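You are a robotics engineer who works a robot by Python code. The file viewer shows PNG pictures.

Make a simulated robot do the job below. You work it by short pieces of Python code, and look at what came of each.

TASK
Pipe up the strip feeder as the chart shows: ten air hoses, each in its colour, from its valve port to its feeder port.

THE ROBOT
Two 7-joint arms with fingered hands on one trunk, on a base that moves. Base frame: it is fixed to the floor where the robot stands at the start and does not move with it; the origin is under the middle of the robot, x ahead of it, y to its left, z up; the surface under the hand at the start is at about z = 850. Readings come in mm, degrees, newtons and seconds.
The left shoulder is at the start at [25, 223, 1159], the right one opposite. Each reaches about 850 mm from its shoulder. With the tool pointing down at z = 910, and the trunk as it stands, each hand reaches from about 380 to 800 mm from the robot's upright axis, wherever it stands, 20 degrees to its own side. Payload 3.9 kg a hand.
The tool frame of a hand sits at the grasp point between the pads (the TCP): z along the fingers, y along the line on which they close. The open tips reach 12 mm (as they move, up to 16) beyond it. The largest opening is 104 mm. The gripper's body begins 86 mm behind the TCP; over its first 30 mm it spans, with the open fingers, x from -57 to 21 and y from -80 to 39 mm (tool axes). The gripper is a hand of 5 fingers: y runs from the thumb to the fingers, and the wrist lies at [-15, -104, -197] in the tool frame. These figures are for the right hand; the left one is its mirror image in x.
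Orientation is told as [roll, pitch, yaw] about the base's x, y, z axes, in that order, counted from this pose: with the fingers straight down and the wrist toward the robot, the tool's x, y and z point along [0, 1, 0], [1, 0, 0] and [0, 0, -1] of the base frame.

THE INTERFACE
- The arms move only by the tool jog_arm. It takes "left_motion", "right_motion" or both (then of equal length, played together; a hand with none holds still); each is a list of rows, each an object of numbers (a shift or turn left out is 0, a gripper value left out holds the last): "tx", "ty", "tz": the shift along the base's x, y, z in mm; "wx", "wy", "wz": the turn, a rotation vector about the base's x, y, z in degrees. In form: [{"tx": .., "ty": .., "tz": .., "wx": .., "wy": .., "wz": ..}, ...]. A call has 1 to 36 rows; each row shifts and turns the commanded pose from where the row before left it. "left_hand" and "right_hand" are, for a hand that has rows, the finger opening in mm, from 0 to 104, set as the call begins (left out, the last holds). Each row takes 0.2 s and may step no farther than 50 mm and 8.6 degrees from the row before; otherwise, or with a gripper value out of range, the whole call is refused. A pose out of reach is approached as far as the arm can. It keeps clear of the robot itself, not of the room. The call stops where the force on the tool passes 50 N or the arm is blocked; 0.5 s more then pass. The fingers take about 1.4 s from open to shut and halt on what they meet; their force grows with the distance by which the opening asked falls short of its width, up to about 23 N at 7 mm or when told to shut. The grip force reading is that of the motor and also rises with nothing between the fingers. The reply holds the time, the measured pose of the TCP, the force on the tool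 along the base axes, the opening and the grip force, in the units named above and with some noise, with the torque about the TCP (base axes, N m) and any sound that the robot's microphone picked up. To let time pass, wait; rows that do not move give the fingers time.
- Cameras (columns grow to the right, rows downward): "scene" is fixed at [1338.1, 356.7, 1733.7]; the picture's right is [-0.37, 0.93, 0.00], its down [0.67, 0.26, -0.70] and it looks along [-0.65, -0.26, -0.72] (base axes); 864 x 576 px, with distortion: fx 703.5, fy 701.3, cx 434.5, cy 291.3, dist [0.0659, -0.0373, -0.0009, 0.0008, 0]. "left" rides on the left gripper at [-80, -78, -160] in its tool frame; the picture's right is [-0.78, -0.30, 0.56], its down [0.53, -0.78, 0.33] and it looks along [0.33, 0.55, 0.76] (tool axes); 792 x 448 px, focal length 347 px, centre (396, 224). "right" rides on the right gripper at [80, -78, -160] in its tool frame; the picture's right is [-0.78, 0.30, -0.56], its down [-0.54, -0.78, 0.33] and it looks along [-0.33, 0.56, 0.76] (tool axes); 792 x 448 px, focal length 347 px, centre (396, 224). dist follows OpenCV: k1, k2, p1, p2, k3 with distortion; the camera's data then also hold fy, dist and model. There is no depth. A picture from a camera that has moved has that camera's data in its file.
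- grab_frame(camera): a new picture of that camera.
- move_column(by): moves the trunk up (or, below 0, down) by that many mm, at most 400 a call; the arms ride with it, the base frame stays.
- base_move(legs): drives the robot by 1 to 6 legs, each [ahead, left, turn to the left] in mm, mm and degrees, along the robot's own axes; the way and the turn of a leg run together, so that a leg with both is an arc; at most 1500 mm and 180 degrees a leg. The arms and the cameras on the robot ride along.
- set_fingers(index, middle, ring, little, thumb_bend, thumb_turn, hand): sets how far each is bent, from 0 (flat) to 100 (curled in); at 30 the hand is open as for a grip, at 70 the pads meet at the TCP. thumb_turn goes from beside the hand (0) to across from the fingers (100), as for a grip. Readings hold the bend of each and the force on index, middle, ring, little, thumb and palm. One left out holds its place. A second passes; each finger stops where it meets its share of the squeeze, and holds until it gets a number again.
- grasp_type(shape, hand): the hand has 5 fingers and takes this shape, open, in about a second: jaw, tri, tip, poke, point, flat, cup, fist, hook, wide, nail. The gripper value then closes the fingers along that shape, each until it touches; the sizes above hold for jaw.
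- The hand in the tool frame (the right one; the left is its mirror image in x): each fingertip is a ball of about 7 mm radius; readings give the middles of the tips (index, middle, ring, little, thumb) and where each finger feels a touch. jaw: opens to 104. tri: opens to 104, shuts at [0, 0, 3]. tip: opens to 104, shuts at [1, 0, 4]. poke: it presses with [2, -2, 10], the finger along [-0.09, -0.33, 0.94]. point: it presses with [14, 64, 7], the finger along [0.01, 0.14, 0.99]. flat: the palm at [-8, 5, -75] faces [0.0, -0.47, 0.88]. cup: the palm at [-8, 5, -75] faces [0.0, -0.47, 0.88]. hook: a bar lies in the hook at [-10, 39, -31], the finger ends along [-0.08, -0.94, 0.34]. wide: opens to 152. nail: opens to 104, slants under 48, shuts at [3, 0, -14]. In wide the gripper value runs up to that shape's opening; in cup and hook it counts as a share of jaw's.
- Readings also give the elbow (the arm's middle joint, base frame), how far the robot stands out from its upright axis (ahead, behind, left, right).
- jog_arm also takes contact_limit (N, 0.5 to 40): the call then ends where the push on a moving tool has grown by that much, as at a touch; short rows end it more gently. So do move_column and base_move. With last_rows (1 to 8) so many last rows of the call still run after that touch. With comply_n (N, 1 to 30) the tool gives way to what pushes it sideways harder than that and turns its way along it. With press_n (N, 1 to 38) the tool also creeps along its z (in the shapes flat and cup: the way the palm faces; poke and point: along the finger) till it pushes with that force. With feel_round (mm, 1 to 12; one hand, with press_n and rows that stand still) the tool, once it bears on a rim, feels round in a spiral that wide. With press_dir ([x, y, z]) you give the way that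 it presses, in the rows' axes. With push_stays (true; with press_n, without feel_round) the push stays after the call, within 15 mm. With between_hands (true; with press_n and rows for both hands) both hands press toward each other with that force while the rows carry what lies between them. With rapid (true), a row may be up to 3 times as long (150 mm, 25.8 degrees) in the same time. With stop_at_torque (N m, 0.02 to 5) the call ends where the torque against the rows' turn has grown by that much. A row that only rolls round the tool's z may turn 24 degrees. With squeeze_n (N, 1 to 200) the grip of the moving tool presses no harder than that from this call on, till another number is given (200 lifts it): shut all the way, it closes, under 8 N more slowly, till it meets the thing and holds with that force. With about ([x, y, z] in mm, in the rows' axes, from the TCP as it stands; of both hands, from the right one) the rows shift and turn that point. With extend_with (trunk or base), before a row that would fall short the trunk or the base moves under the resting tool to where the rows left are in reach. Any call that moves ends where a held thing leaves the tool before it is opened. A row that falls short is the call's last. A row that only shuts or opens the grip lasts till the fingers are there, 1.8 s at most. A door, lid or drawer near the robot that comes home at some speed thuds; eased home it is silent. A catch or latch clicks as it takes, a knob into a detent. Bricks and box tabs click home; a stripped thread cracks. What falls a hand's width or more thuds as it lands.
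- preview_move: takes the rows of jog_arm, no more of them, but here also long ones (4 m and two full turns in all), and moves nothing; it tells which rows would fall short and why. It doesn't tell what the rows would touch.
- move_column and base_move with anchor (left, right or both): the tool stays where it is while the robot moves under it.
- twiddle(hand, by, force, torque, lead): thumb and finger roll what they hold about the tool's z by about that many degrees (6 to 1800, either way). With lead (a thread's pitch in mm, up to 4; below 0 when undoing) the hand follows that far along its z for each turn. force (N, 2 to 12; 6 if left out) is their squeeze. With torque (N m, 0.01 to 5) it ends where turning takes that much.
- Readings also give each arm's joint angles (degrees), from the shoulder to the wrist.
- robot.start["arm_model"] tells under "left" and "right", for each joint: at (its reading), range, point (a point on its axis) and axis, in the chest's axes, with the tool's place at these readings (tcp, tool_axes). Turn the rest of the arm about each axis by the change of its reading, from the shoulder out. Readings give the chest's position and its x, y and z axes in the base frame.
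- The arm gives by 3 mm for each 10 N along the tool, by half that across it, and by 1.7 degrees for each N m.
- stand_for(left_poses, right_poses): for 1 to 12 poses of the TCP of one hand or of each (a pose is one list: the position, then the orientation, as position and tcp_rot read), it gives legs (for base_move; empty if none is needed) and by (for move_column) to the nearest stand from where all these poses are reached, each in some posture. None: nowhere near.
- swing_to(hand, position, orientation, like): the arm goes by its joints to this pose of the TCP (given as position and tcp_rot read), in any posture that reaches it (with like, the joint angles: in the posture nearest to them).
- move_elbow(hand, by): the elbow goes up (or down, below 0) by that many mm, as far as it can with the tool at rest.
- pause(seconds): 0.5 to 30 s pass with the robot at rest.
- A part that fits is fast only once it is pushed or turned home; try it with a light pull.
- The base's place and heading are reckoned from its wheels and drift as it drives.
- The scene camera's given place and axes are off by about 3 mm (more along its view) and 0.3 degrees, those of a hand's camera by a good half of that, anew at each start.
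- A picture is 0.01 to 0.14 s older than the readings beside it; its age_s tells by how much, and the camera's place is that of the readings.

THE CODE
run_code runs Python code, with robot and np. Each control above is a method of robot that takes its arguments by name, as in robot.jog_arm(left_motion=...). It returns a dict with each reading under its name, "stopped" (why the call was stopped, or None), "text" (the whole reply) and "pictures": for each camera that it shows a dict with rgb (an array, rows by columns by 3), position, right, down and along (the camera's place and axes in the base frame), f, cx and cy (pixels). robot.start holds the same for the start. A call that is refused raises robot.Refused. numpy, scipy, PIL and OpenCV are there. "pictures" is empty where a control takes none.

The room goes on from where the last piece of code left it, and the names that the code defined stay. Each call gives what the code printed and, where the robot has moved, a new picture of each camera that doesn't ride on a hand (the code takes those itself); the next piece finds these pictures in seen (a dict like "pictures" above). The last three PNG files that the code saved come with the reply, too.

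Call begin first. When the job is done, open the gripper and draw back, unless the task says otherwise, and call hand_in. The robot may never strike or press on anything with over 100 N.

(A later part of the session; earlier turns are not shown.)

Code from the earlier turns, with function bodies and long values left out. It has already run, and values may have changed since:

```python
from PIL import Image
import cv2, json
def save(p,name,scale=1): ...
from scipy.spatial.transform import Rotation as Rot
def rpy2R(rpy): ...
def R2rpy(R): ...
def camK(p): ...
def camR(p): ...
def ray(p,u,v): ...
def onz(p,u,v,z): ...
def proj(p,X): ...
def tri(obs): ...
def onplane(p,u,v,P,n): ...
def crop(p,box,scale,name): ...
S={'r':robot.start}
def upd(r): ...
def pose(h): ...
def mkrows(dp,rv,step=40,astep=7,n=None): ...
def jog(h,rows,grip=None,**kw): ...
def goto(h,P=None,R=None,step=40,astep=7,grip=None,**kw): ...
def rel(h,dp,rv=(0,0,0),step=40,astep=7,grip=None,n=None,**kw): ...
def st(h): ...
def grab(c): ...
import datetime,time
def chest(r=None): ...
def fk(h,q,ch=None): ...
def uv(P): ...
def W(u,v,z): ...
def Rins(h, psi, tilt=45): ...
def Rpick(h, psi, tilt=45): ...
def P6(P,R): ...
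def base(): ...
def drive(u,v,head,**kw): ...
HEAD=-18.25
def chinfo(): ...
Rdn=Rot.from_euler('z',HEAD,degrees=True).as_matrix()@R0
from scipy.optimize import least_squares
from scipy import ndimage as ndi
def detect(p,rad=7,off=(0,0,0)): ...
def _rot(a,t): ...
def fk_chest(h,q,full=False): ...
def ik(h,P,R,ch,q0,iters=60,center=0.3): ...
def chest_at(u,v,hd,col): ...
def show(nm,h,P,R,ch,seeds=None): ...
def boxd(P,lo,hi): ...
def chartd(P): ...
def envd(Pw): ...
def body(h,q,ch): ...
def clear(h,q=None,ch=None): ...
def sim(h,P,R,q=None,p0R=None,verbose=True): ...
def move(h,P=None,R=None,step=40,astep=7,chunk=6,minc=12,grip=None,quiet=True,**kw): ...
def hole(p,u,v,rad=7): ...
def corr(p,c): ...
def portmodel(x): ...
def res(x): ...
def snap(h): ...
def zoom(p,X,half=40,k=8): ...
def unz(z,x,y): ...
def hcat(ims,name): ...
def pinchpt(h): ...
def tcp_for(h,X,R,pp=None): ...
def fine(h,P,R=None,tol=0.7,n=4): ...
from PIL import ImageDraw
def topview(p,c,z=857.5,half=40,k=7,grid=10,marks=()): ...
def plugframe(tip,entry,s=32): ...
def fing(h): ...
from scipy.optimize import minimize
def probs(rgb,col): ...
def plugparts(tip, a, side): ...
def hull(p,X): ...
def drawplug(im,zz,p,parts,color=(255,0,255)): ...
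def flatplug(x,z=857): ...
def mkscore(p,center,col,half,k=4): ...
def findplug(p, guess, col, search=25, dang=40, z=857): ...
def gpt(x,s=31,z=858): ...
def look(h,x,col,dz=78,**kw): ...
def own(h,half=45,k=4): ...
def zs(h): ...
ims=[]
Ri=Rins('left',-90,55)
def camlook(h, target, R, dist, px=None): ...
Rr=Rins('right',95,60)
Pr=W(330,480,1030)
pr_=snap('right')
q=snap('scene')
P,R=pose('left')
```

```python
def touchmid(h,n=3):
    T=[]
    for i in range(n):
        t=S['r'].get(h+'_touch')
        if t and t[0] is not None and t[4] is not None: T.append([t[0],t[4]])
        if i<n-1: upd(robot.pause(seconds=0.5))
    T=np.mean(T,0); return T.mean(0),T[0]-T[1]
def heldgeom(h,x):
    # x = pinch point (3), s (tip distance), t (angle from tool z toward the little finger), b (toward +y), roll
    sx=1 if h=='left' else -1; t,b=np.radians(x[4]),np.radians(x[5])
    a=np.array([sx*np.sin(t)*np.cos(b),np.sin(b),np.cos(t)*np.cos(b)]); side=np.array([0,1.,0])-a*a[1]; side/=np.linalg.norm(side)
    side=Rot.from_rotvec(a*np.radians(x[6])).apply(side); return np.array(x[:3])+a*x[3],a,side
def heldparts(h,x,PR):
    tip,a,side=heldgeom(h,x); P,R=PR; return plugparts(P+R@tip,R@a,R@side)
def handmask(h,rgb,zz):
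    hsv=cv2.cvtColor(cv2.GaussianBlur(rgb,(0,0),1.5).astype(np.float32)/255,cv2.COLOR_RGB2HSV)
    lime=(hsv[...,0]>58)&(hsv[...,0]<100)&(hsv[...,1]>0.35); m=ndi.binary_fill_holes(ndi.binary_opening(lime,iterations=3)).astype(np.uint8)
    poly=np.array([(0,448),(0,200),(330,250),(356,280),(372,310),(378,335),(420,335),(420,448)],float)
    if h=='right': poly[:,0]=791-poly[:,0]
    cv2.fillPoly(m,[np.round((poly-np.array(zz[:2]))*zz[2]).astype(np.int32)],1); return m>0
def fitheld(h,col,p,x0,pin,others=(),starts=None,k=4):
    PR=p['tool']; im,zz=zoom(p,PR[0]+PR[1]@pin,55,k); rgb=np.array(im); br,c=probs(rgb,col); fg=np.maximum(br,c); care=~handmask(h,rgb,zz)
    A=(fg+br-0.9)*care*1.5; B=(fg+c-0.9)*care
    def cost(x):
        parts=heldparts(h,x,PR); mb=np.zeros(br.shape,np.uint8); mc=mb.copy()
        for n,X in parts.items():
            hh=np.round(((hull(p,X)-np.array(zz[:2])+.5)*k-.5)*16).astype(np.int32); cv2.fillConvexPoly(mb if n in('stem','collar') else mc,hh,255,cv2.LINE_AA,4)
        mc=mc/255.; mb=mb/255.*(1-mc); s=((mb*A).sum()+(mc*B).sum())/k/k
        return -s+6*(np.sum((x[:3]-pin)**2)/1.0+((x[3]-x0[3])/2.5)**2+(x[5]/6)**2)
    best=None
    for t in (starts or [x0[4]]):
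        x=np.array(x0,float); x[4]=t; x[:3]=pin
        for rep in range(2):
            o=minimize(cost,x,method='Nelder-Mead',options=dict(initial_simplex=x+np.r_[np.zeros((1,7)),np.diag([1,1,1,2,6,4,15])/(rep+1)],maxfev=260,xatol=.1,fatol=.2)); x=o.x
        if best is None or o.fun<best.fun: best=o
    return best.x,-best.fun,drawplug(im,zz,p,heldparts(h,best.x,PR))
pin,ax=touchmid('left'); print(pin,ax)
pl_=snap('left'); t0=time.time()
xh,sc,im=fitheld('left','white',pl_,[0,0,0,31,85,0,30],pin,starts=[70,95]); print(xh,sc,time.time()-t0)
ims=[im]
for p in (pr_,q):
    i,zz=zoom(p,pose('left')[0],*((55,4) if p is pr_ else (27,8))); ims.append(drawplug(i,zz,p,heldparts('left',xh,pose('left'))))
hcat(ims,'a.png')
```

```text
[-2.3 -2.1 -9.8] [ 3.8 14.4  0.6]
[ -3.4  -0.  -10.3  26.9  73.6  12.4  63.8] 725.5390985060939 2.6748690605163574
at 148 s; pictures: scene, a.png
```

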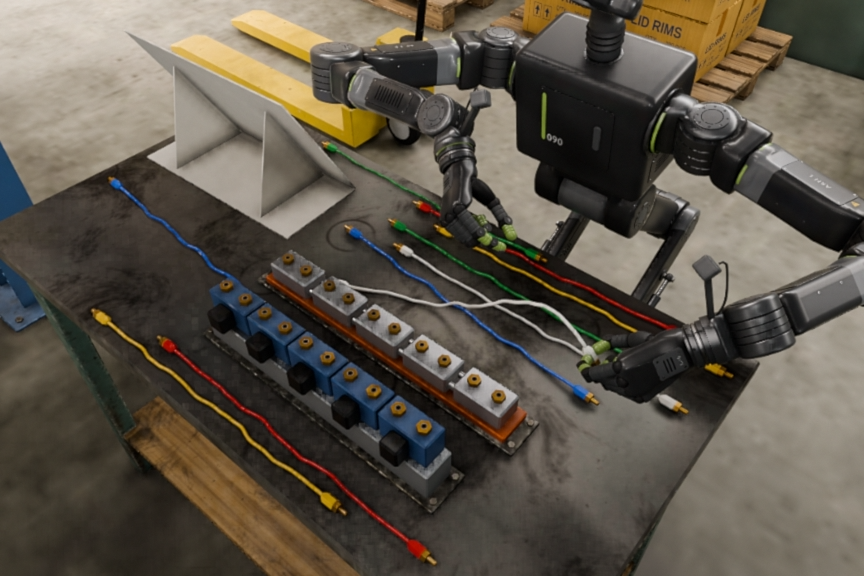

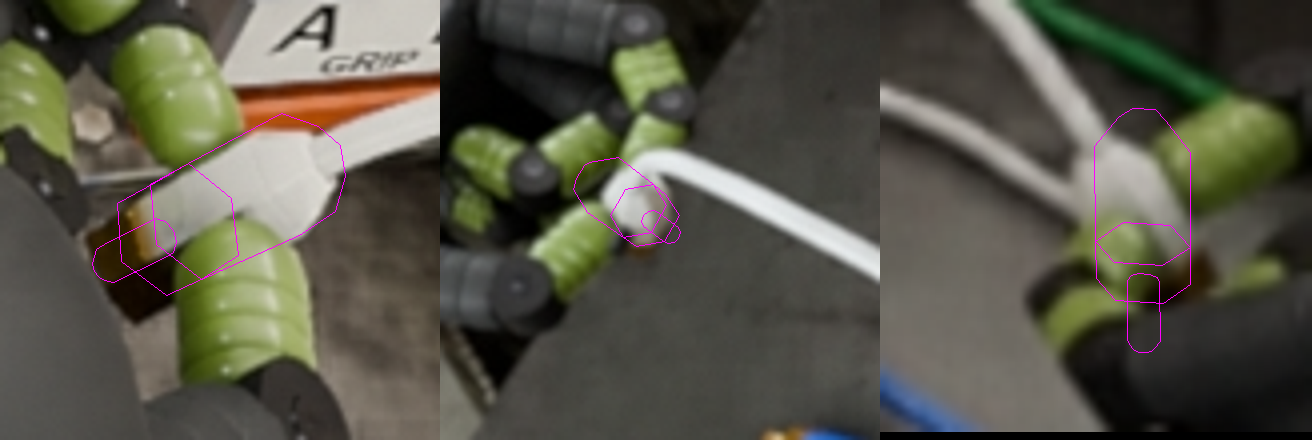

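```python
move('right',W(200,480,1150),Rins('right',85,30))
move('right',W(0,400,1200),Rdn)
Rp=Rpick('left',90,15)
move('left',W(640,565,890),Rp,step=20,astep=6); fing('left')
ims=[own('left',70,2)]
for m in (80,70,55,30,0):
    r=upd(robot.set_fingers(ring=m,little=m,hand='left')); ft=np.array(r['left_fingertips']); print(m,r['left_bend'],ft[2],ft[3],r['stopped']); fing('left'); ims.append(own('left',70,2))
hcat(ims,'a.png')
```

```text
idx [ -4.    9.8 -12.8] mid [  9.1  -2.  -58.4] thumb [ -3.5 -13.8 -14.7] touch [[-1.0, 5.2, -9.0], None, None, None, [-3.5, -9.0, -9.8]] ff [9.8, 0.1, 0.0, 0.0, 9.7, 0.1] w 7.5 F [-0.6, -0.1, -0.3] pos [641.2 564.9 890.4]
80 [74.0, 100.0, 93.0, 94.0, 50.0, 100.0] [ 24.6  -6.2 -52.5] [ 35.1  -6.8 -57.9] None
  idx [ -3.1   9.3 -12.4] mid [  9.1  -2.  -58.4] thumb [ -2.9 -13.8 -14.8] touch [[-0.4, 5.1, -8.1], None, None, None, [-2.1, -9.7, -9.0]] ff [9.3, 0.0, 0.0, 0.1, 9.5, 0.0] w 8.7 F [-0.6, -0.1, -0.6] pos [641.2 565.2 890. ]
70 [74.0, 100.0, 85.0, 86.0, 50.0, 100.0] [ 26.1  -6.  -37.3] [ 36.5  -6.  -43.3] None
  idx [ -3.1   9.3 -12.4] mid [  9.1  -2.  -58.4] thumb [ -2.9 -13.8 -14.8] touch [[-0.7, 5.0, -9.1], None, None, None, [-2.2, -9.4, -9.1]] ff [9.4, 0.0, 0.0, 0.0, 9.5, 0.0] w 8.7 F [0.2, 0.0, 0.1] pos [641.2 565.1 890. ]
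55 [74.0, 100.0, 75.0, 76.0, 50.0, 100.0] [ 25.4   7.6 -17.5] [ 38.6   5.4 -30.9] None
  idx [ -3.1   9.3 -12.4] mid [  9.1  -2.  -58.4] thumb [ -2.9 -13.8 -14.8] touch [[-0.6, 5.8, -9.0], None, None, None, [-1.5, -9.9, -9.2]] ff [9.3, 0.0, 0.0, 0.0, 9.5, 0.1] w 8.7 F [0.0, 0.1, 0.0] pos [641.3 565.2 890. ]
30 [73.0, 100.0, 51.0, 65.0, 100.0, 100.0] [26.7 35.  -6.4] [ 38.3  21.9 -20. ] None
  idx [ -2.9  12.1 -12.3] mid [  9.1  -2.  -58.4] thumb [ -2.6 -10.9 -14. ] touch [[0.3, 6.3, -8.6], None, None, None, [-0.2, -5.7, -8.4]] ff [12.5, 0.0, 0.1, 0.1, 13.2, 0.1] w 7.6 F [0.6, 0.0, 0.8] pos [641.2 565.2 890. ]
0 [73.0, 100.0, 19.0, 41.0, 100.0, 100.0] [ 30.5  75.9 -11.5] [ 44.7  48.6 -19.6] None
  idx [ -2.9  12.1 -12.3] mid [  9.1  -2.  -58.4] thumb [ -2.2 -10.  -14.3] touch [[0.3, 8.4, -6.9], None, None, None, [-0.9, -5.9, -8.0]] ff [12.4, 0.0, 0.0, 0.0, 13.3, 0.0] w 7.6 F [0.1, 0.5, -0.1] pos [641.2 565.1 890. ]
at 161 s; pictures: scene, a.png
```

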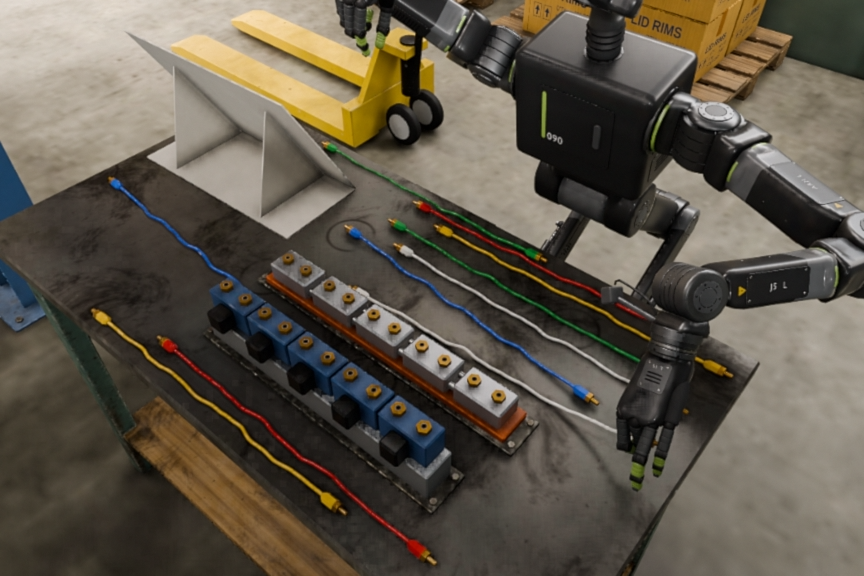

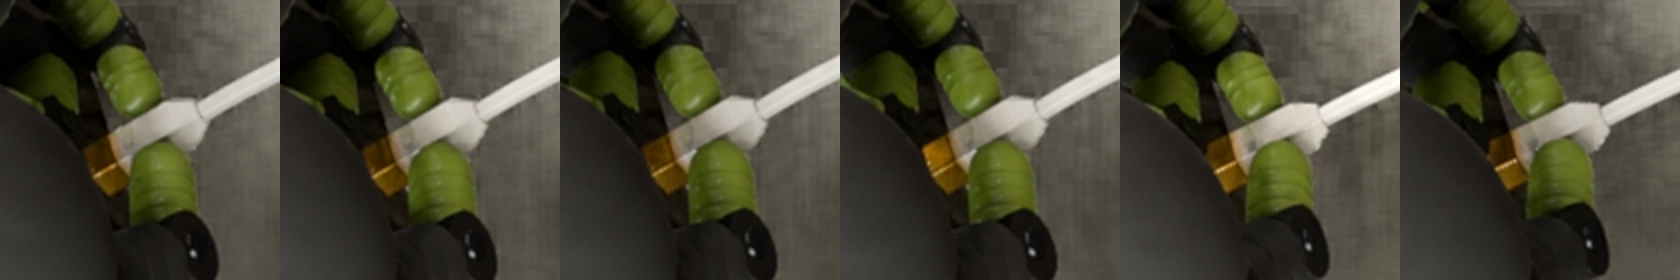

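```python
for i in range(2): r=upd(robot.set_fingers(ring=95,little=95,hand='left'))
print(r['left_bend']); 
move('left',W(640,575,880),Rpick('left',90,30))
r=rel('left',(0,0,-36),step=3,contact_limit=2); fing('left')
jog('left',[{}]*2,grip=30); rel('left',(0,0,70)); fing('left')
x,sc,im0=look('left',(660,575,90),'white'); print(x,sc); im0.save('a.png')
def R2(h,psi,tilt=0):
    # type-2 grasp: the plug's tip is on the index side and (for tilt 0) points along azimuth psi; tilt>0 lowers the index side
    return Rpick(h,psi+180,tilt)
for bu,hd in ((450,0),(550,0),(600,0),(550,20),(600,20)):
    ch=chest_at(bu,0,hd,-100); print(bu,hd)
    show('pick','right',gpt(x),R2('right',90),ch)
for h,bu in (('right',500),('right',350),('left',0),('left',150)):
    ch=chest_at(bu,0,0,-100); print(h,bu)
    for P in [(250,645,925),(250,780,980)]:
        for psi in (-90,-45,0,45,90):
            if (h=='right' and psi>45) or (h=='left' and psi<-45): continue
            show(f'ins {P[1]} {psi}',h,W(*P),Rpick(h,psi,40),ch)
```

```text
[74.0, 100.0, 75.0, 84.0, 50.0, 100.0]
STOPPED: stopped in row 10 (left hand): the force on the tool changed by as much as was asked; the commanded pose now lies on the row's line, as far along as the tool got
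  idx [ -3.4  10.1 -13. ] mid [  8.5  -2.4 -59.1] thumb [ -3.7 -13.9 -15.1] touch [[-5.4, 5.9, -9.2], None, [22.8, -3.5, -16.8], None, [-3.8, -9.4, -11.1]] ff [12.0, 0.0, 3.8, 0.1, 14.7, 0.0] w 9.1 F [0.3, 0.9, 2.3] pos [638.2 573.9 855.2]
  idx [ -2.4  21.7 -14.7] mid [  9.2  -4.3 -48.2] thumb [ -2.3 -22.8 -15. ] touch None ff [0.1, 0.0, 0.0, 0.0, 0.0, 0.0] w 29.8 F [-0.1, 0.6, 0.5] pos [636.3 574.9 925.4]
[662.1 574.   93.1] 729.5614018860447
450 0
pick                   err   0.0 marg   7.1(j2) q [ 108.  -16. -101.   59. -113.   74.  -99.] elb [ 334.  365. 1090.] wr [ 616.  471. 1055.]
550 0
pick                   err   0.0 marg  25.4(j2) q [ 111.    2. -104.   81. -114.   73.  -94.] elb [ 332.  381. 1109.] wr [ 616.  471. 1055.]
600 0
pick                   err   0.0 marg  33.9(j2) q [ 111.   11. -104.   89. -116.   72.  -95.] elb [ 333.  378. 1110.] wr [ 616.  471. 1055.]
550 20
pick                   err   0.0 marg  33.9(j6) q [ 113.   30. -106.  102. -118.   81.  -83.] elb [ 319.  451. 1110.] wr [ 616.  471. 1055.]
600 20
pick                   err   0.0 marg  33.1(j6) q [ 111.   39. -104.  109. -121.   82.  -86.] elb [ 318.  442. 1099.] wr [ 616.  471. 1055.]
right 500
ins 645 -90            err   0.0 marg  30.9(j3) q [ 121.   27. -116.   85. -122.   83. -132.] elb [ 146.  342. 1150.] wr [ 365.  541. 1086.]
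ins 645 -45            err   0.0 marg   6.0(j7) q [ 125.   47. -119.  101. -123.   46. -166.] elb [  50.  276. 1144.] wr [ 258.  490. 1086.]
ins 645 0              err 323.4 marg   0.0(j7) q [  83.   44.  -48.   76.  -88.   68. -172.] elb [ 60. 297. 992.] wr [ 151.  559. 1115.]
ins 645 45             err 559.3 marg   0.0(j7) q [ 103.   17.  -49.   10.  -78.  102. -172.] elb [ 196.  374. 1082.] wr [ 134.  668. 1121.]
ins 780 -90            err   3.0 marg   0.0(j7) q [ 110.   -3. -108.   12. -114.   67. -172.] elb [ 311.  380. 1101.] wr [ 365.  675. 1141.]
ins 780 -45            err 110.9 marg   0.0(j7) q [ 119.   26. -112.   55.  -93.   41. -172.] elb [ 148.  345. 1142.] wr [ 259.  627. 1145.]
ins 780 0              err 424.6 marg   0.0(j7) q [ 105.   19.  -58.   19.  -80.   71. -172.] elb [ 183.  370. 1089.] wr [ 150.  663. 1159.]
ins 780 45             err 677.1 marg   0.0(j4) q [ 109.   14.  -46.    2.  -66.  115. -172.] elb [ 211.  373. 1114.] wr [ 130.  662. 1153.]
right 350
ins 645 -90            err   0.0 marg  26.6(j2) q [ 119.    4. -116.   70. -114.   88. -128.] elb [ 124.  370. 1151.] wr [ 365.  541. 1086.]
ins 645 -45            err   0.0 marg  22.0(j7) q [ 123.   25. -116.   96. -124.   55. -150.] elb [   6.  341. 1165.] wr [ 258.  490. 1086.]
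ins 645 0              err 232.3 marg   0.0(j7) q [ 100.   38.  -80.   86.  -90.   47. -172.] elb [ -58.  329. 1053.] wr [ 153.  541. 1103.]
ins 645 45             err 507.3 marg   0.0(j7) q [  97.    9.  -45.   22.  -76.   92. -172.] elb [  90.  384. 1050.] wr [ 111.  682. 1102.]
ins 780 -90            err  40.7 marg  10.9(j2) q [ 111.  -12. -109.   19. -117.   76. -159.] elb [ 213.  369. 1105.] wr [ 348.  639. 1131.]
ins 780 -45            err  55.1 marg   0.0(j7) q [ 119.    8. -116.   49.  -96.   44. -172.] elb [  97.  368. 1152.] wr [ 258.  625. 1142.]
ins 780 0              err 409.0 marg   0.0(j7) q [ 109.    1.  -58.    5.  -81.   64. -172.] elb [ 138.  380. 1112.] wr [ 139.  678. 1163.]
ins 780 45             err 645.7 marg   0.0(j4) q [ 109.    3.  -50.    2.  -69.  110. -172.] elb [ 127.  380. 1114.] wr [ 106.  679. 1154.]
left 0
ins 645 -45            err   0.0 marg  12.1(j6) q [  91.   32.  -51.   38.  112. -103. -136.] elb [ 384.  342. 1022.] wr [ 405.  637. 1086.]
ins 645 0              err   0.0 marg  51.9(j6) q [ 78.  50. -49.  85.  93. -63. -78.] elb [464. 268. 980.] wr [ 354.  530. 1086.]
ins 645 45             err   0.0 marg  43.5(j4) q [ 90.  49. -70. 101.  48. -67.  -5.] elb [ 456.  286. 1017.] wr [ 242.  490. 1086.]
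ins 645 90             err   0.0 marg  22.5(j6) q [109.  30. -97.  85.  46. -93.  40.] elb [ 369.  348. 1094.] wr [ 135.  541. 1086.]
ins 780 -45            err 114.0 marg   0.0(j4) q [ 108.   16.  -51.    2.   99. -108. -149.] elb [ 298.  371. 1112.] wr [ 388.  658. 1150.]
ins 780 0              err   0.0 marg  17.2(j4) q [ 101.   18.  -42.   19.   86.  -74. -109.] elb [ 313.  372. 1073.] wr [ 354.  665. 1141.]
ins 780 45             err   0.0 marg  49.7(j2) q [ 97.  27. -64.  56.  54. -60. -30.] elb [ 353.  359. 1047.] wr [ 242.  625. 1141.]
ins 780 90             err   0.0 marg  10.7(j4) q [106.  -2. -71.  13.  30. -70.   4.] elb [ 191.  382. 1093.] wr [ 135.  676. 1141.]
left 150
ins 645 -45            err   0.0 marg  24.8(j6) q [  87.   23.  -50.   53.  108.  -90. -120.] elb [488. 360. 996.] wr [ 405.  637. 1086.]
ins 645 0              err   0.0 marg  53.9(j4) q [ 85.  37. -61.  90.  79. -57. -56.] elb [555. 324. 990.] wr [ 354.  530. 1086.]
ins 645 45             err   0.0 marg  40.4(j6) q [ 97.  28. -80.  96.  42. -75.  11.] elb [ 510.  355. 1040.] wr [ 242.  490. 1086.]
ins 645 90             err   0.0 marg  19.7(j6) q [ 112.    6. -103.   70.   54.  -95.   48.] elb [ 390.  379. 1114.] wr [ 135.  541. 1086.]
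ins 780 -45            err  89.4 marg   0.0(j4) q [ 107.    4.  -50.    2.  102.  -98. -142.] elb [ 378.  381. 1104.] wr [ 404.  682. 1136.]
ins 780 0              err   0.0 marg  32.1(j4) q [ 98.  11. -51.  34.  84. -65. -89.] elb [ 421.  382. 1053.] wr [ 354.  665. 1141.]
ins 780 45             err   0.0 marg  32.7(j2) q [101.  10. -70.  50.  48. -62. -17.] elb [ 409.  384. 1063.] wr [ 242.  625. 1141.]
ins 780 90             err  39.3 marg   0.0(j4) q [107. -20. -81.   2.  36. -73.  12.] elb [ 242.  356. 1093.] wr [ 148.  642. 1130.]
at 171 s; pictures: scene, a.png
```

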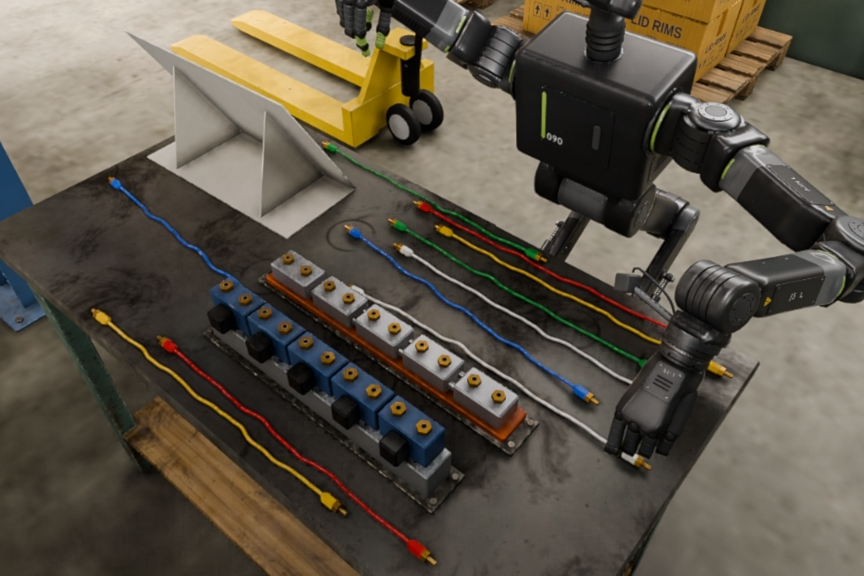

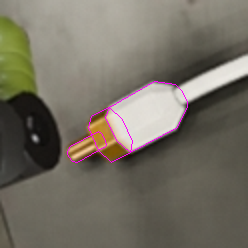

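```python
move('left',W(500,480,1030),Rpick('left',90,0))
move('right',W(-60,370,1230),Rdn)
r=drive(130,0,HEAD); print(clear('left'),clear('right'))
def look2(h,x,col,dz=85,**kw):
    G=gpt(x); R=R2(h,x[2],0)
    P=G+R@np.array([25*(1 if h=='left' else -1),25,0])+[0,0,dz]; sim(h,P,R); move(h,P,R)
    p=snap(h); S['lastp']=p; return findplug(p,x,col,**kw)
x,sc,im0=look2('left',(101,369,-88),'yellow'); print(x,sc); st('left')
hcat([im0,Image.fromarray(S['lastp']['rgb'])],'a.png')
```

```text
base u,v [128.8   1.7] head -18.5
(188, 'elbow', 'table') (225, 'palm', 'chart')
sim err 0 marg 13 (156, 'palm', 'table') [123.  24. -92. 130.  76. -93. 107.]
[ 96.8 367.8 -87.6] 851.8372930986567
left t 178.7 pos [420.0, 26.3, 944.8] rot [-0.1, -0.2, -16.5] F [-0.7, 0.1, 0.0] T [-0.01, 0.0, -0.01] w 29.8 gf 0.1 ff [0.1, 0.0, 0.0, 0.0, 0.0, 0.1] q [116.9, 23.9, -84.7, 130.0, 74.1, -100.3, 105.5]
at 179 s; pictures: scene, a.png
```

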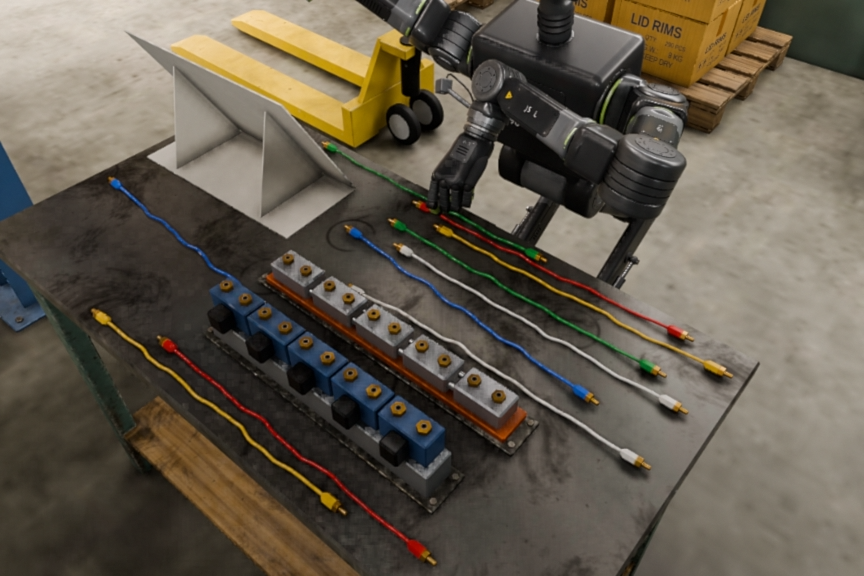

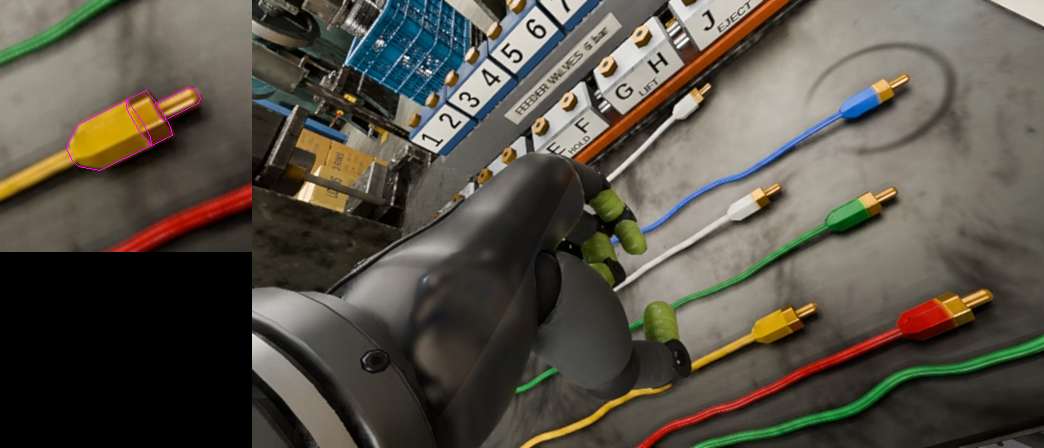

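```python
def pick(h,x,s=30,tilt=5,op=25,lift=16,R=None):
    G=gpt(x,s); Rp=R2(h,x[2],tilt) if R is None else R
    if S['r'][h+'_shape']!='nail': upd(robot.grasp_type(shape='nail',hand=h))
    jog(h,[{}]*2,grip=op,squeeze_n=200)
    move(h,tcp_for(h,G+[0,0,30],Rp),Rp); fine(h,tcp_for(h,G+[0,0,18],Rp),Rp); fine(h,tcp_for(h,G+[0,0,4],Rp),Rp)
    r=jog(h,[{}]*4,press_n=3,press_dir=[0,0,-1]); zs(h)
    r=jog(h,[{}]*5,grip=0,press_n=3,press_dir=[0,0,-1],squeeze_n=5); zs(h)
    r=rel(h,(0,0,8),step=4)
    if r['stopped']: return False
    r=jog(h,[{}]*4,grip=0,squeeze_n=12); r=jog(h,[{}]*4,grip=0,squeeze_n=30)
    r=rel(h,(0,0,lift-8),step=8); fing(h)
    return r['stopped'] is None and r[h+'_finger forces'][4]>3 and r[h+'_gripper_width']>4
ok=pick('left',x); print(ok)
hcat([own('left',70,3),zoom(snap('scene'),pose('left')[0],35,6)[0]],'a.png')
```

```text
tips [128.3 386.8 858.6] [125.  346.3 860.8] touch [array([124. , 381.1, 851.3])]
     tips [128.1 377.9 857.7] [125.9 353.3 859.4] touch [array([126.8, 375. , 857.1]), array([126.8, 357.6, 858.3])]
  idx [ -4.1   9.8 -13.6] mid [  8.1  -2.3 -57.9] thumb [ -2.5 -14.  -15. ] touch [[-1.4, 5.3, -9.8], None, None, None, [-1.4, -8.6, -10.7]] ff [20.7, 0.2, 0.0, 0.0, 21.5, 0.1] w 6.1 F [0.2, -0.8, -0.3] pos [130.9 366.9 859.3]
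True
at 191 s; pictures: scene, a.png
```

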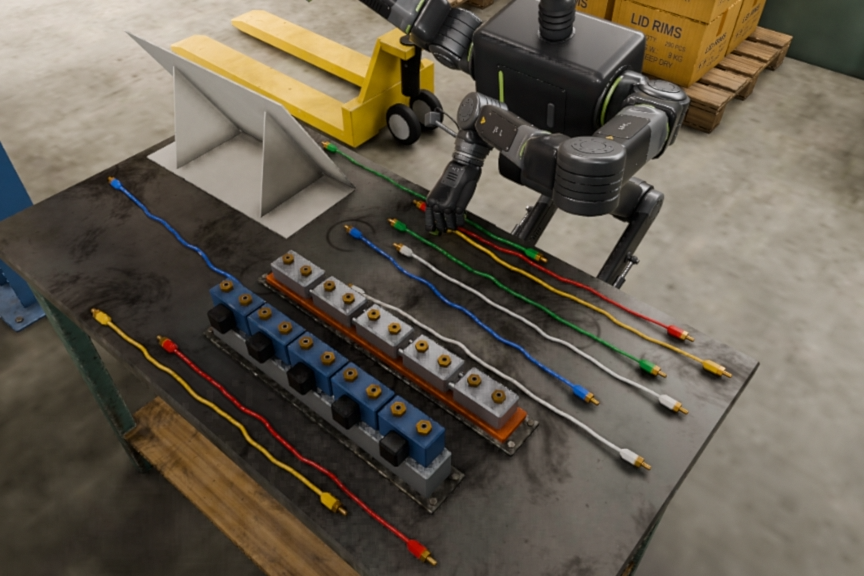

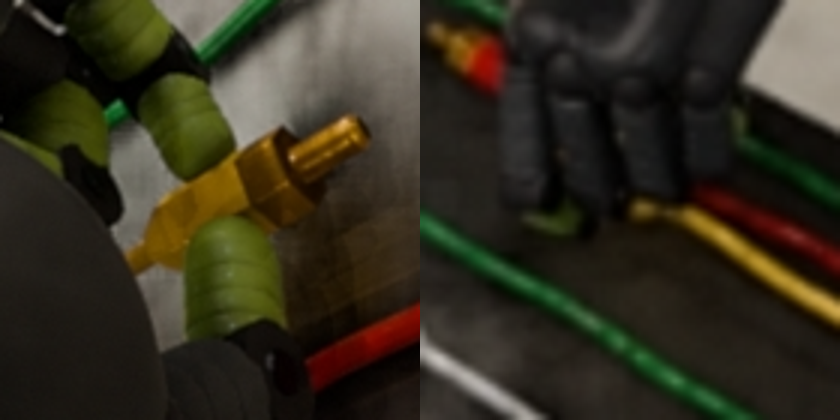

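```python
move('left',W(170,400,930),R2('left',-90,0),step=15); fing('left')
ims=[]
def fr(h,lab):
    r=S['r']; ft=np.array(r[h+'_fingertips']); print(lab,r[h+'_bend'],'mid',ft[1],'ring',ft[2],'lit',ft[3],'ff',r[h+'_finger forces'],r.get(h+'_touch'),r['stopped'])
    ims.append(zoom(snap('scene'),pose(h)[0]+[0,0,15],40,4)[0])
for m in (40,40,40):
    r=upd(robot.set_fingers(ring=m,little=m,hand='left')); fr('left',m)
for m in (60,70,80,100):
    r=upd(robot.set_fingers(ring=m,little=m,hand='left')); fr('left',m)
hcat(ims[2:],'a.png'); own('left',70,3).save('b.png')
```

```text
idx [ -4.1   9.8 -13.6] mid [  8.1  -2.3 -57.9] thumb [ -2.2 -13.3 -14.9] touch [[-2.4, 4.4, -10.1], None, None, None, [-1.0, -8.3, -11.2]] ff [20.7, 0.0, 0.0, 0.0, 22.0, 0.1] w 6.1 F [-0.6, -0.3, 0.1] pos [170.9 399.4 931.4]
40 [74.0, 100.0, 86.0, 88.0, 50.0, 100.0] mid [  8.1  -2.3 -57.9] ring [ 26.4  -2.  -40.8] lit [ 36.6  -4.8 -50.3] ff [20.8, 0.1, 0.0, 0.0, 22.0, 0.1] [[-1.8, 5.6, -10.2], None, None, None, [-1.2, -9.4, -10.5]] None
40 [74.0, 100.0, 73.0, 78.0, 50.0, 100.0] mid [  8.1  -2.3 -57.9] ring [ 26.8  15.3 -20.2] lit [ 38.3   4.2 -32.6] ff [20.9, 0.0, 0.0, 0.0, 21.9, 0.1] [[-2.3, 4.8, -10.4], None, None, None, [-0.5, -9.3, -11.6]] None
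40 [74.0, 100.0, 57.0, 73.0, 50.0, 100.0] mid [  8.1  -2.3 -57.9] ring [27.3 29.5 -9. ] lit [ 38.3  10.1 -24.4] ff [20.9, 0.0, 0.0, 0.0, 22.0, 0.1] [[-2.2, 4.5, -10.1], None, None, None, [-0.1, -8.7, -10.9]] None
60 [73.0, 100.0, 63.0, 71.0, 100.0, 100.0] mid [  8.1  -2.3 -57.9] ring [26.7 17.7 -1.8] lit [ 40.3  13.4 -18. ] ff [25.3, 0.1, 0.0, 0.1, 27.6, 0.1] [[-1.6, 7.9, -7.4], None, None, None, [-0.1, -5.0, -9.3]] None
70 [73.0, 100.0, 69.0, 72.0, 100.0, 100.0] mid [  8.1  -2.3 -57.9] ring [26.5  8.3 -0.9] lit [ 40.7   7.2 -13.9] ff [25.7, 0.0, 0.0, 0.0, 27.7, 0.0] [[-0.7, 8.6, -6.4], None, None, None, [-1.6, -3.4, -9.5]] None
80 [74.0, 100.0, 76.0, 78.0, 50.0, 100.0] mid [  9.5  -2.3 -58.1] ring [25.4 -5.8 -8.6] lit [ 36.   -5.  -23.4] ff [22.4, 0.0, 0.1, 0.0, 23.1, 0.1] [[-3.0, 4.7, -8.3], None, None, None, [-4.3, -7.8, -10.3]] None
100 [75.0, 100.0, 81.0, 87.0, 50.0, 100.0] mid [  7.7  -2.5 -58.2] ring [ 24.1 -17.8 -19.6] lit [ 30.1 -20.2 -40.5] ff [23.3, 0.0, 0.0, 0.0, 26.7, 0.0] [[-5.2, 4.7, -9.4], None, None, None, [-4.3, -8.7, -9.4]] None
at 201 s; pictures: scene, a.png, b.png
```

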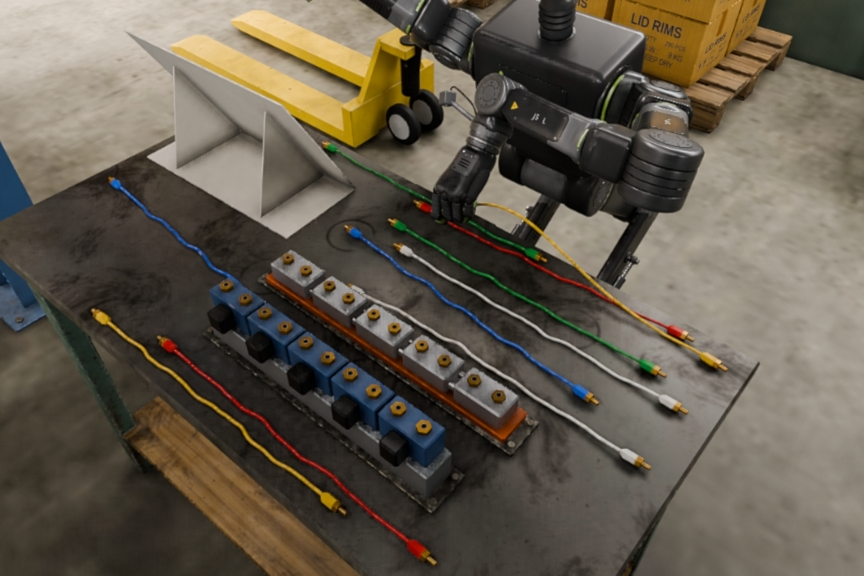

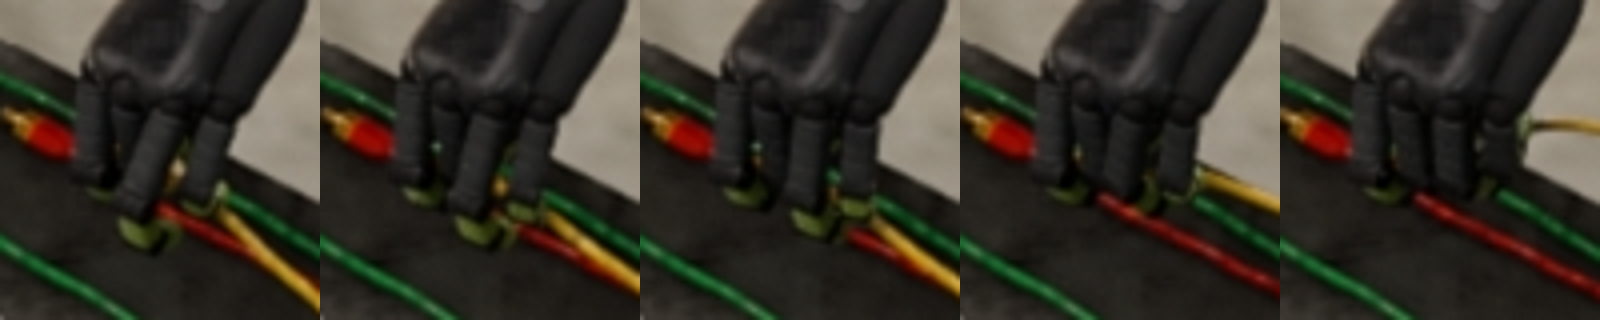

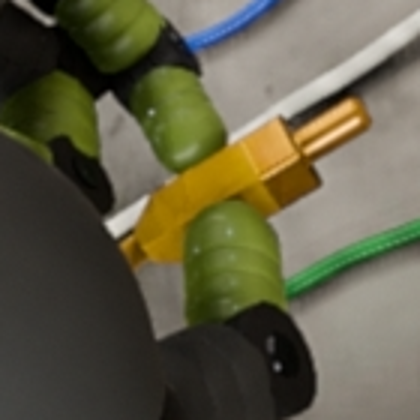

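```python
ims=[];io=[]
for m in (100,100,100,100):
    r=upd(robot.set_fingers(ring=m,little=m,hand='left')); fr('left',m); io.append(own('left',70,3))
hcat(ims,'a.png'); hcat(io,'b.png')
```

```text
100 [75.0, 100.0, 85.0, 91.0, 50.0, 100.0] mid [  7.7  -2.5 -58.2] ring [ 23.1 -21.4 -29.3] lit [ 31.1 -18.8 -50.5] ff [24.2, 0.0, 0.0, 0.1, 26.5, 0.0] [[-4.7, 4.9, -8.6], None, None, None, [-4.9, -9.3, -9.9]] None
100 [75.0, 100.0, 88.0, 95.0, 50.0, 100.0] mid [  7.7  -2.5 -58.2] ring [ 23.1 -22.2 -37.2] lit [ 33.  -15.9 -58.8] ff [25.9, 0.1, 0.0, 0.0, 27.2, 0.0] [[-5.5, 5.1, -8.6], None, None, None, [-5.0, -9.3, -10.5]] None
100 [75.0, 100.0, 91.0, 99.0, 50.0, 100.0] mid [  7.7  -2.5 -58.2] ring [ 23.9 -20.3 -45.2] lit [ 35.2 -11.7 -65.1] ff [26.8, 0.0, 0.1, 0.1, 27.6, 0.1] [[-5.3, 5.4, -9.2], None, None, None, [-5.0, -9.2, -11.0]] None
100 [75.0, 100.0, 93.0, 100.0, 50.0, 100.0] mid [  8.   -1.9 -58.4] ring [ 23.6 -17.4 -49.2] lit [ 35.8  -8.9 -66.7] ff [27.1, 0.0, 0.0, 0.1, 28.3, 0.0] [[-5.2, 4.6, -9.1], None, None, None, [-4.6, -9.0, -10.9]] None
at 206 s; pictures: scene, a.png, b.png
```

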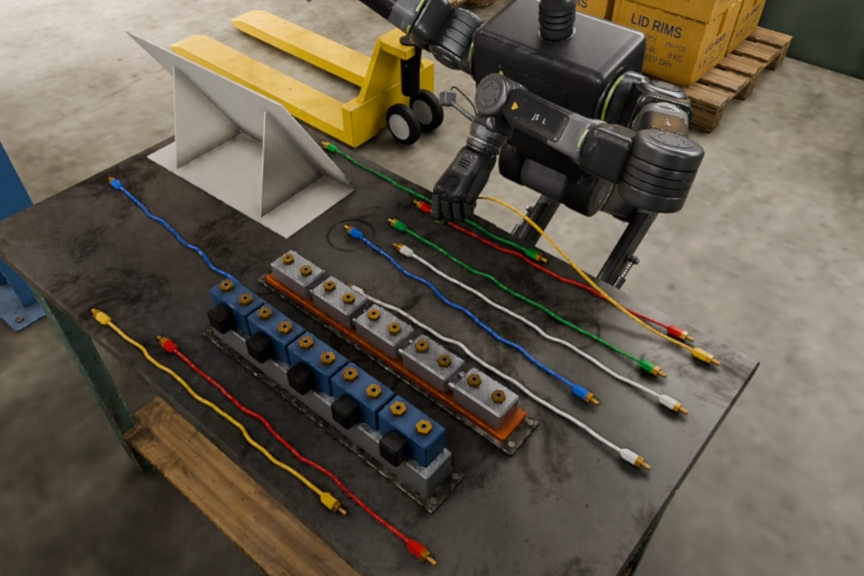

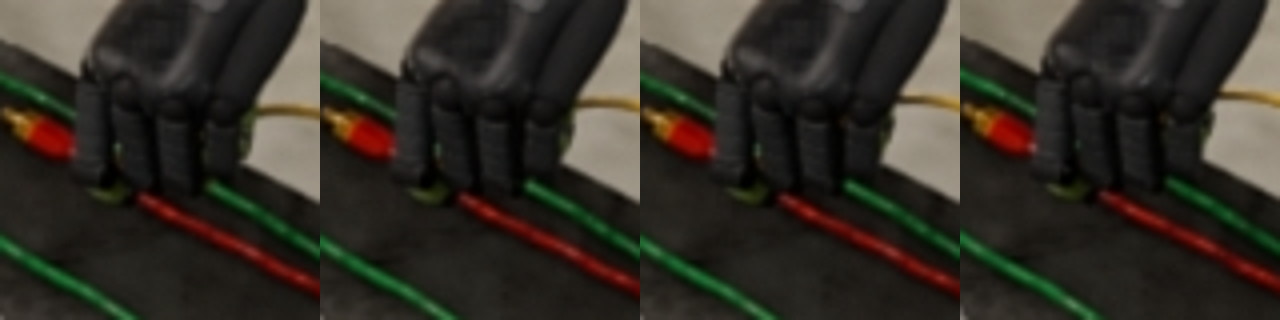

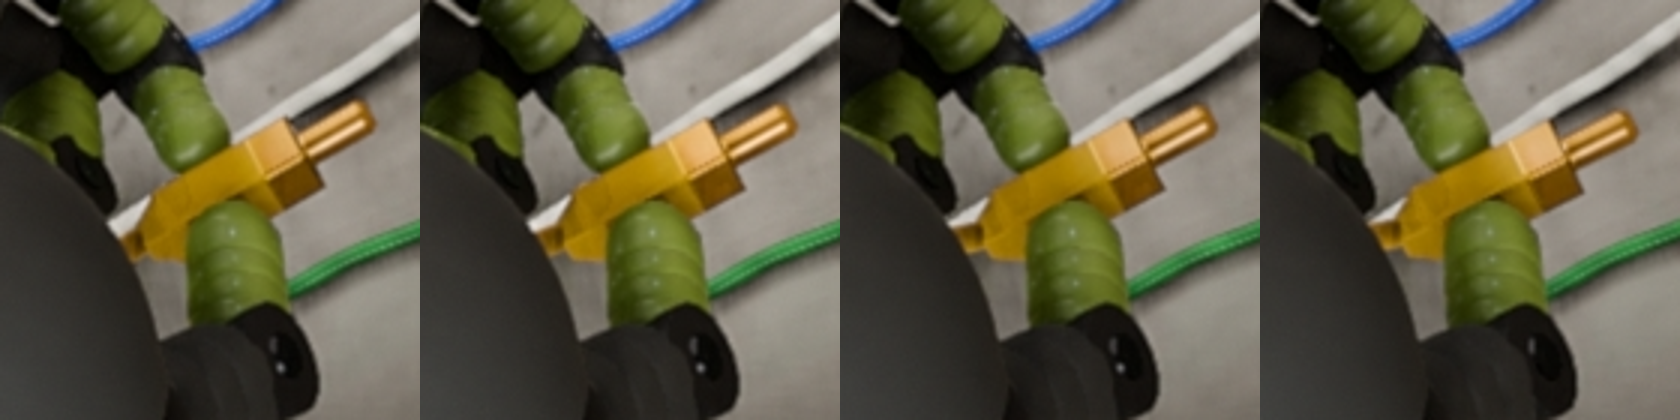

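```python
def zoomg(p,X,half=50,k=6,grid=10):
    im,zz=zoom(p,X,half,k); d=ImageDraw.Draw(im,'RGBA'); x0,y0,_=zz
    for u in range((x0//grid+1)*grid,x0+2*half,grid):
        x=(u-x0+.5)*k; d.line([(x,0),(x,8)],fill=(0,255,255,255)); d.text((x-8,9),str(u),fill=(0,255,255,255))
        for v in range((y0//grid+1)*grid,y0+2*half,grid):
            y=(v-y0+.5)*k; d.ellipse([x-1,y-1,x+1,y+1],fill=(0,255,255,200))
    for v in range((y0//grid+1)*grid,y0+2*half,grid):
        y=(v-y0+.5)*k; d.line([(0,y),(8,y)],fill=(0,255,255,255)); d.text((10,y-5),str(v),fill=(0,255,255,255))
    return im,zz
def fitclick(h,clicks,pin,s0=30,t0=-50,PR=None,sb=6):
    # clicks: (picture, u, v, distance from the tip along the axis)
    P,R=PR or pose(h)
    def res(x):
        tip,a,_=heldgeom(h,np.r_[x,0]); e=[]
        for p,u,v,s in clicks: e+=list((proj(p,P+R@(tip-a*s))[0]-[u,v])/(0.7 if p['cam']!='scene' else 0.6))
        return np.r_[e,(x[:3]-pin)/1.2,(x[3]-s0)/3,x[5]/sb]
    o=least_squares(res,np.r_[pin,s0,t0,0]); return np.r_[o.x,30],o.fun
pin,ax=touchmid('left'); print(pin,ax)
p=snap('left'); P,R=pose('left'); _,zz=zoom(p,P+R@pinchpt('left'),70,3)
xh,f=fitclick('left',[(p,*unz(zz,373,128),0),(p,*unz(zz,135,238),46),(p,*unz(zz,305,160),13.5)],pin); print(xh,f)
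xh2,sc,im=fitheld('left','yellow',p,xh,pin); print(xh2,sc)
i2,z2=zoomg(p,P+R@pin,55,5); hcat([drawplug(i2,z2,p,heldparts('left',xh,(P,R))),im],'a.png')
```

```text
[-5.2 -2.  -9.9] [-0.1 13.4  1.5]
[ -5.3   0.9 -11.2  29.  -66.3   4.7  30. ] [ 0.4  0.1  0.2  0.4 -0.3  0.2 -0.1  2.4 -1.1 -0.3  0.8]
[ -5.7   1.  -11.8  29.  -68.    4.6  55.9] 1858.0792908360793
at 207 s; pictures: scene, a.png
```

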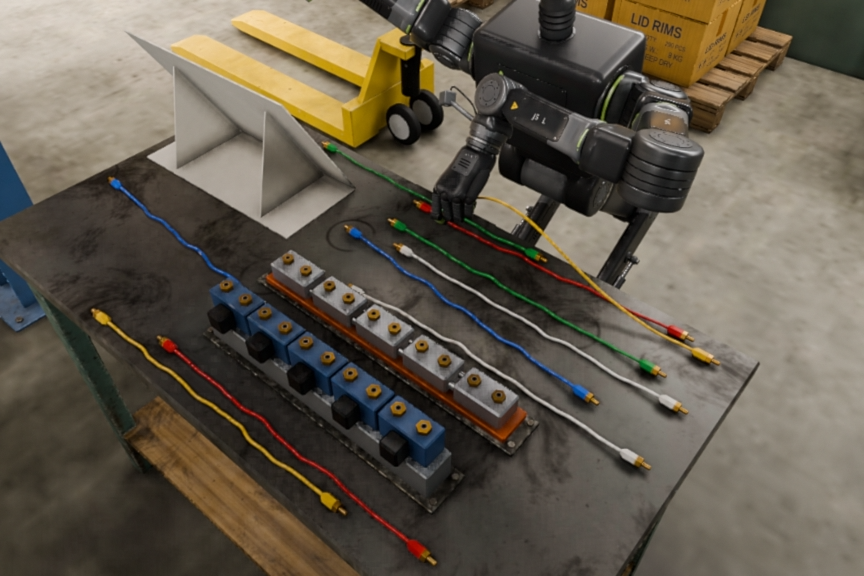

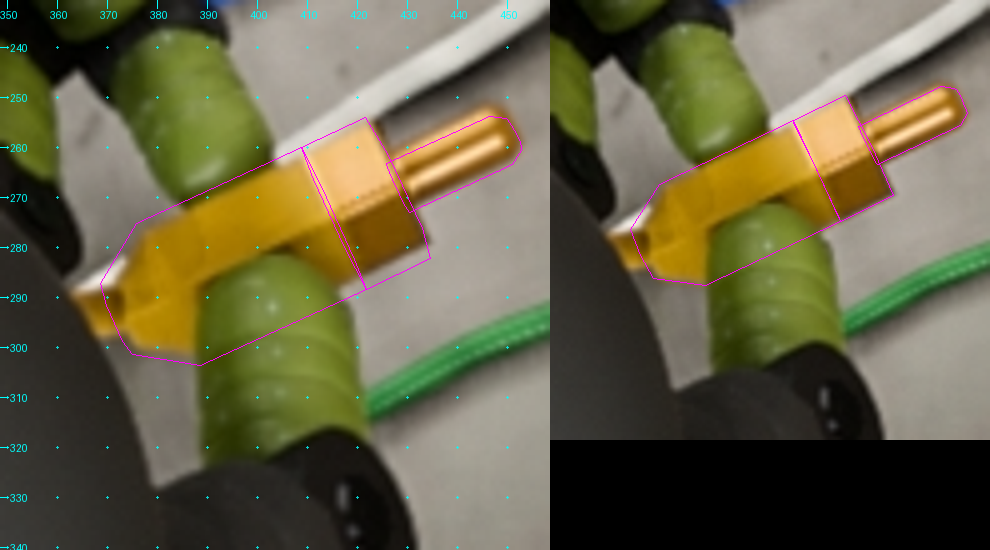

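```python
ft=np.array(S['r']['left_fingertips']); print(proj(p,[P+R@ft[0],P+R@ft[4]]))
io=[]
for f in (14,8,5):
    r=jog('left',[{}]*6,squeeze_n=f); fr('left',f); io.append(own('left',60,3))
hcat(io,'a.png')
```

```text
[[391.6 268.7]
 [403.8 303.5]]
14 [74.0, 100.0, 94.0, 100.0, 50.0, 100.0] mid [  8.6  -1.4 -58.7] ring [ 23.4 -17.5 -51.3] lit [ 35.8  -8.9 -66.7] ff [14.8, 0.0, 0.0, 0.0, 14.9, 0.0] [[-8.8, 4.7, -9.3], None, None, None, [-3.4, -9.7, -9.7]] None
8 [74.0, 100.0, 94.0, 100.0, 50.0, 100.0] mid [  8.1  -2.4 -59.2] ring [ 23.4 -17.5 -51.3] lit [ 35.8  -8.9 -66.7] ff [9.6, 0.1, 0.0, 0.0, 9.7, 0.0] [[-8.1, 5.2, -9.5], None, None, None, [-4.8, -9.1, -11.9]] None
5 [74.0, 100.0, 94.0, 100.0, 50.0, 100.0] mid [  8.1  -2.4 -59.2] ring [ 23.4 -17.5 -51.3] lit [ 35.8  -8.9 -66.7] ff [6.4, 0.1, 0.1, 0.1, 6.6, 0.0] [[-7.9, 4.3, -8.8], None, None, None, [-4.2, -9.1, -13.3]] None
at 211 s; pictures: scene, a.png
```

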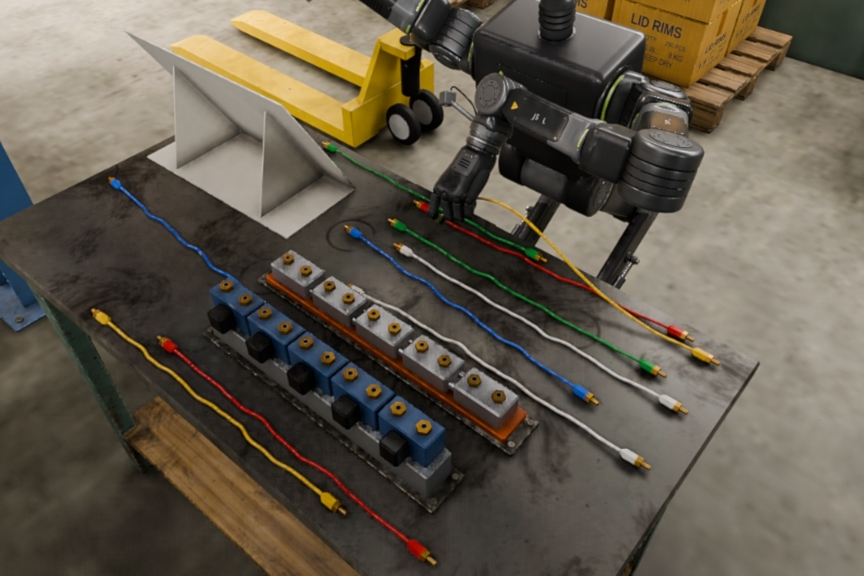

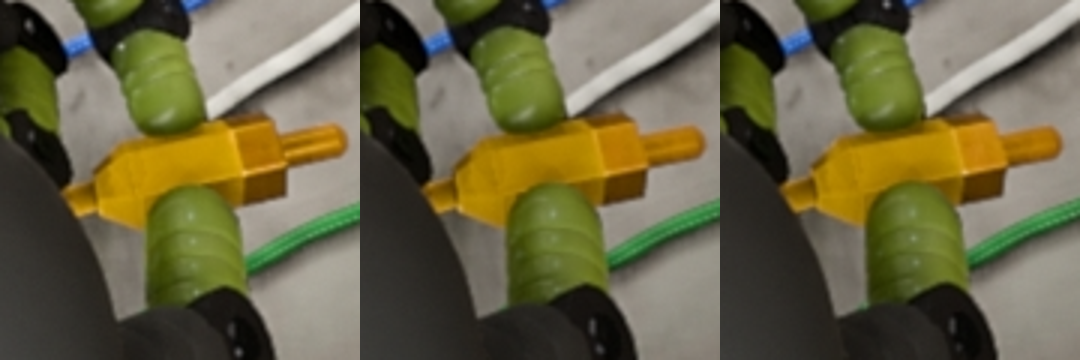

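```python
for f in (12,25): r=jog('left',[{}]*5,squeeze_n=f); fr('left',f)
Ri=Rpick('left',45,42)
sim('left',W(300,520,970),Ri); move('left',W(300,520,970),Ri,step=20,astep=6,quiet=False); fr('left','')
Rr=Rins('right',100,55); Pr=W(130,610,1030)
q_,e,w=sim('right',W(30,500,1180),Rins('right',90,30)); sim('right',Pr,Rr,q_,(W(30,500,1180),Rins('right',90,30)))
P,R=pose('left'); p=snap('left'); q=snap('scene'); hcat([zoomg(p,(410,280),55,5)[0],zoomg(q,P,27,10)[0]],'a.png')
```

```text
12 [74.0, 100.0, 94.0, 100.0, 50.0, 100.0] mid [  8.1  -2.4 -59.2] ring [ 23.4 -17.5 -51.3] lit [ 35.8  -8.9 -66.7] ff [6.5, 0.0, 0.0, 0.1, 6.7, 0.0] [[-8.3, 5.2, -9.3], None, None, None, [-4.2, -9.8, -13.6]] None
25 [74.0, 100.0, 95.0, 100.0, 50.0, 100.0] mid [  8.4  -0.7 -59.8] ring [ 23.4 -16.7 -52.8] lit [ 35.8  -8.9 -66.7] ff [5.9, 0.1, 0.0, 0.0, 6.9, 0.0] [[-7.7, 5.4, -9.2], None, None, None, [-4.2, -8.5, -12.2]] None
sim err 0 marg 14 (149, 'palm', 'table') [120.  48. -98. 127.  52. -76.  26.]
left t 216.7 pos [587.2, 123.2, 972.0] rot [42.1, 0.0, -63.5] F [0.1, 1.1, -0.3] T [-0.04, -0.01, -0.03] w 10.0 gf 6.0 ff [5.6, 0.0, 0.0, 0.0, 7.0, 0.0] q [126.7, 47.3, -103.9, 127.1, 54.6, -73.2, 28.3]
(160, 'cam', 'table')
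 [74.0, 100.0, 95.0, 100.0, 50.0, 100.0] mid [  8.4  -0.7 -59.8] ring [ 23.4 -16.7 -52.8] lit [ 35.8  -8.9 -66.7] ff [5.6, 0.0, 0.0, 0.0, 7.0, 0.0] [[-8.0, 4.8, -8.0], None, None, None, [-3.9, -8.7, -11.9]] None
sim err 0 marg 10 (117, 'palm', 'chart') [ 131.   43.  -76.   97.  -82.   79. -109.]
sim err 0 marg 45 (-19, 'fore', 'chart') [  98.   35.  -73.   86.  -84.   44. -122.]
at 217 s; pictures: scene, a.png
```

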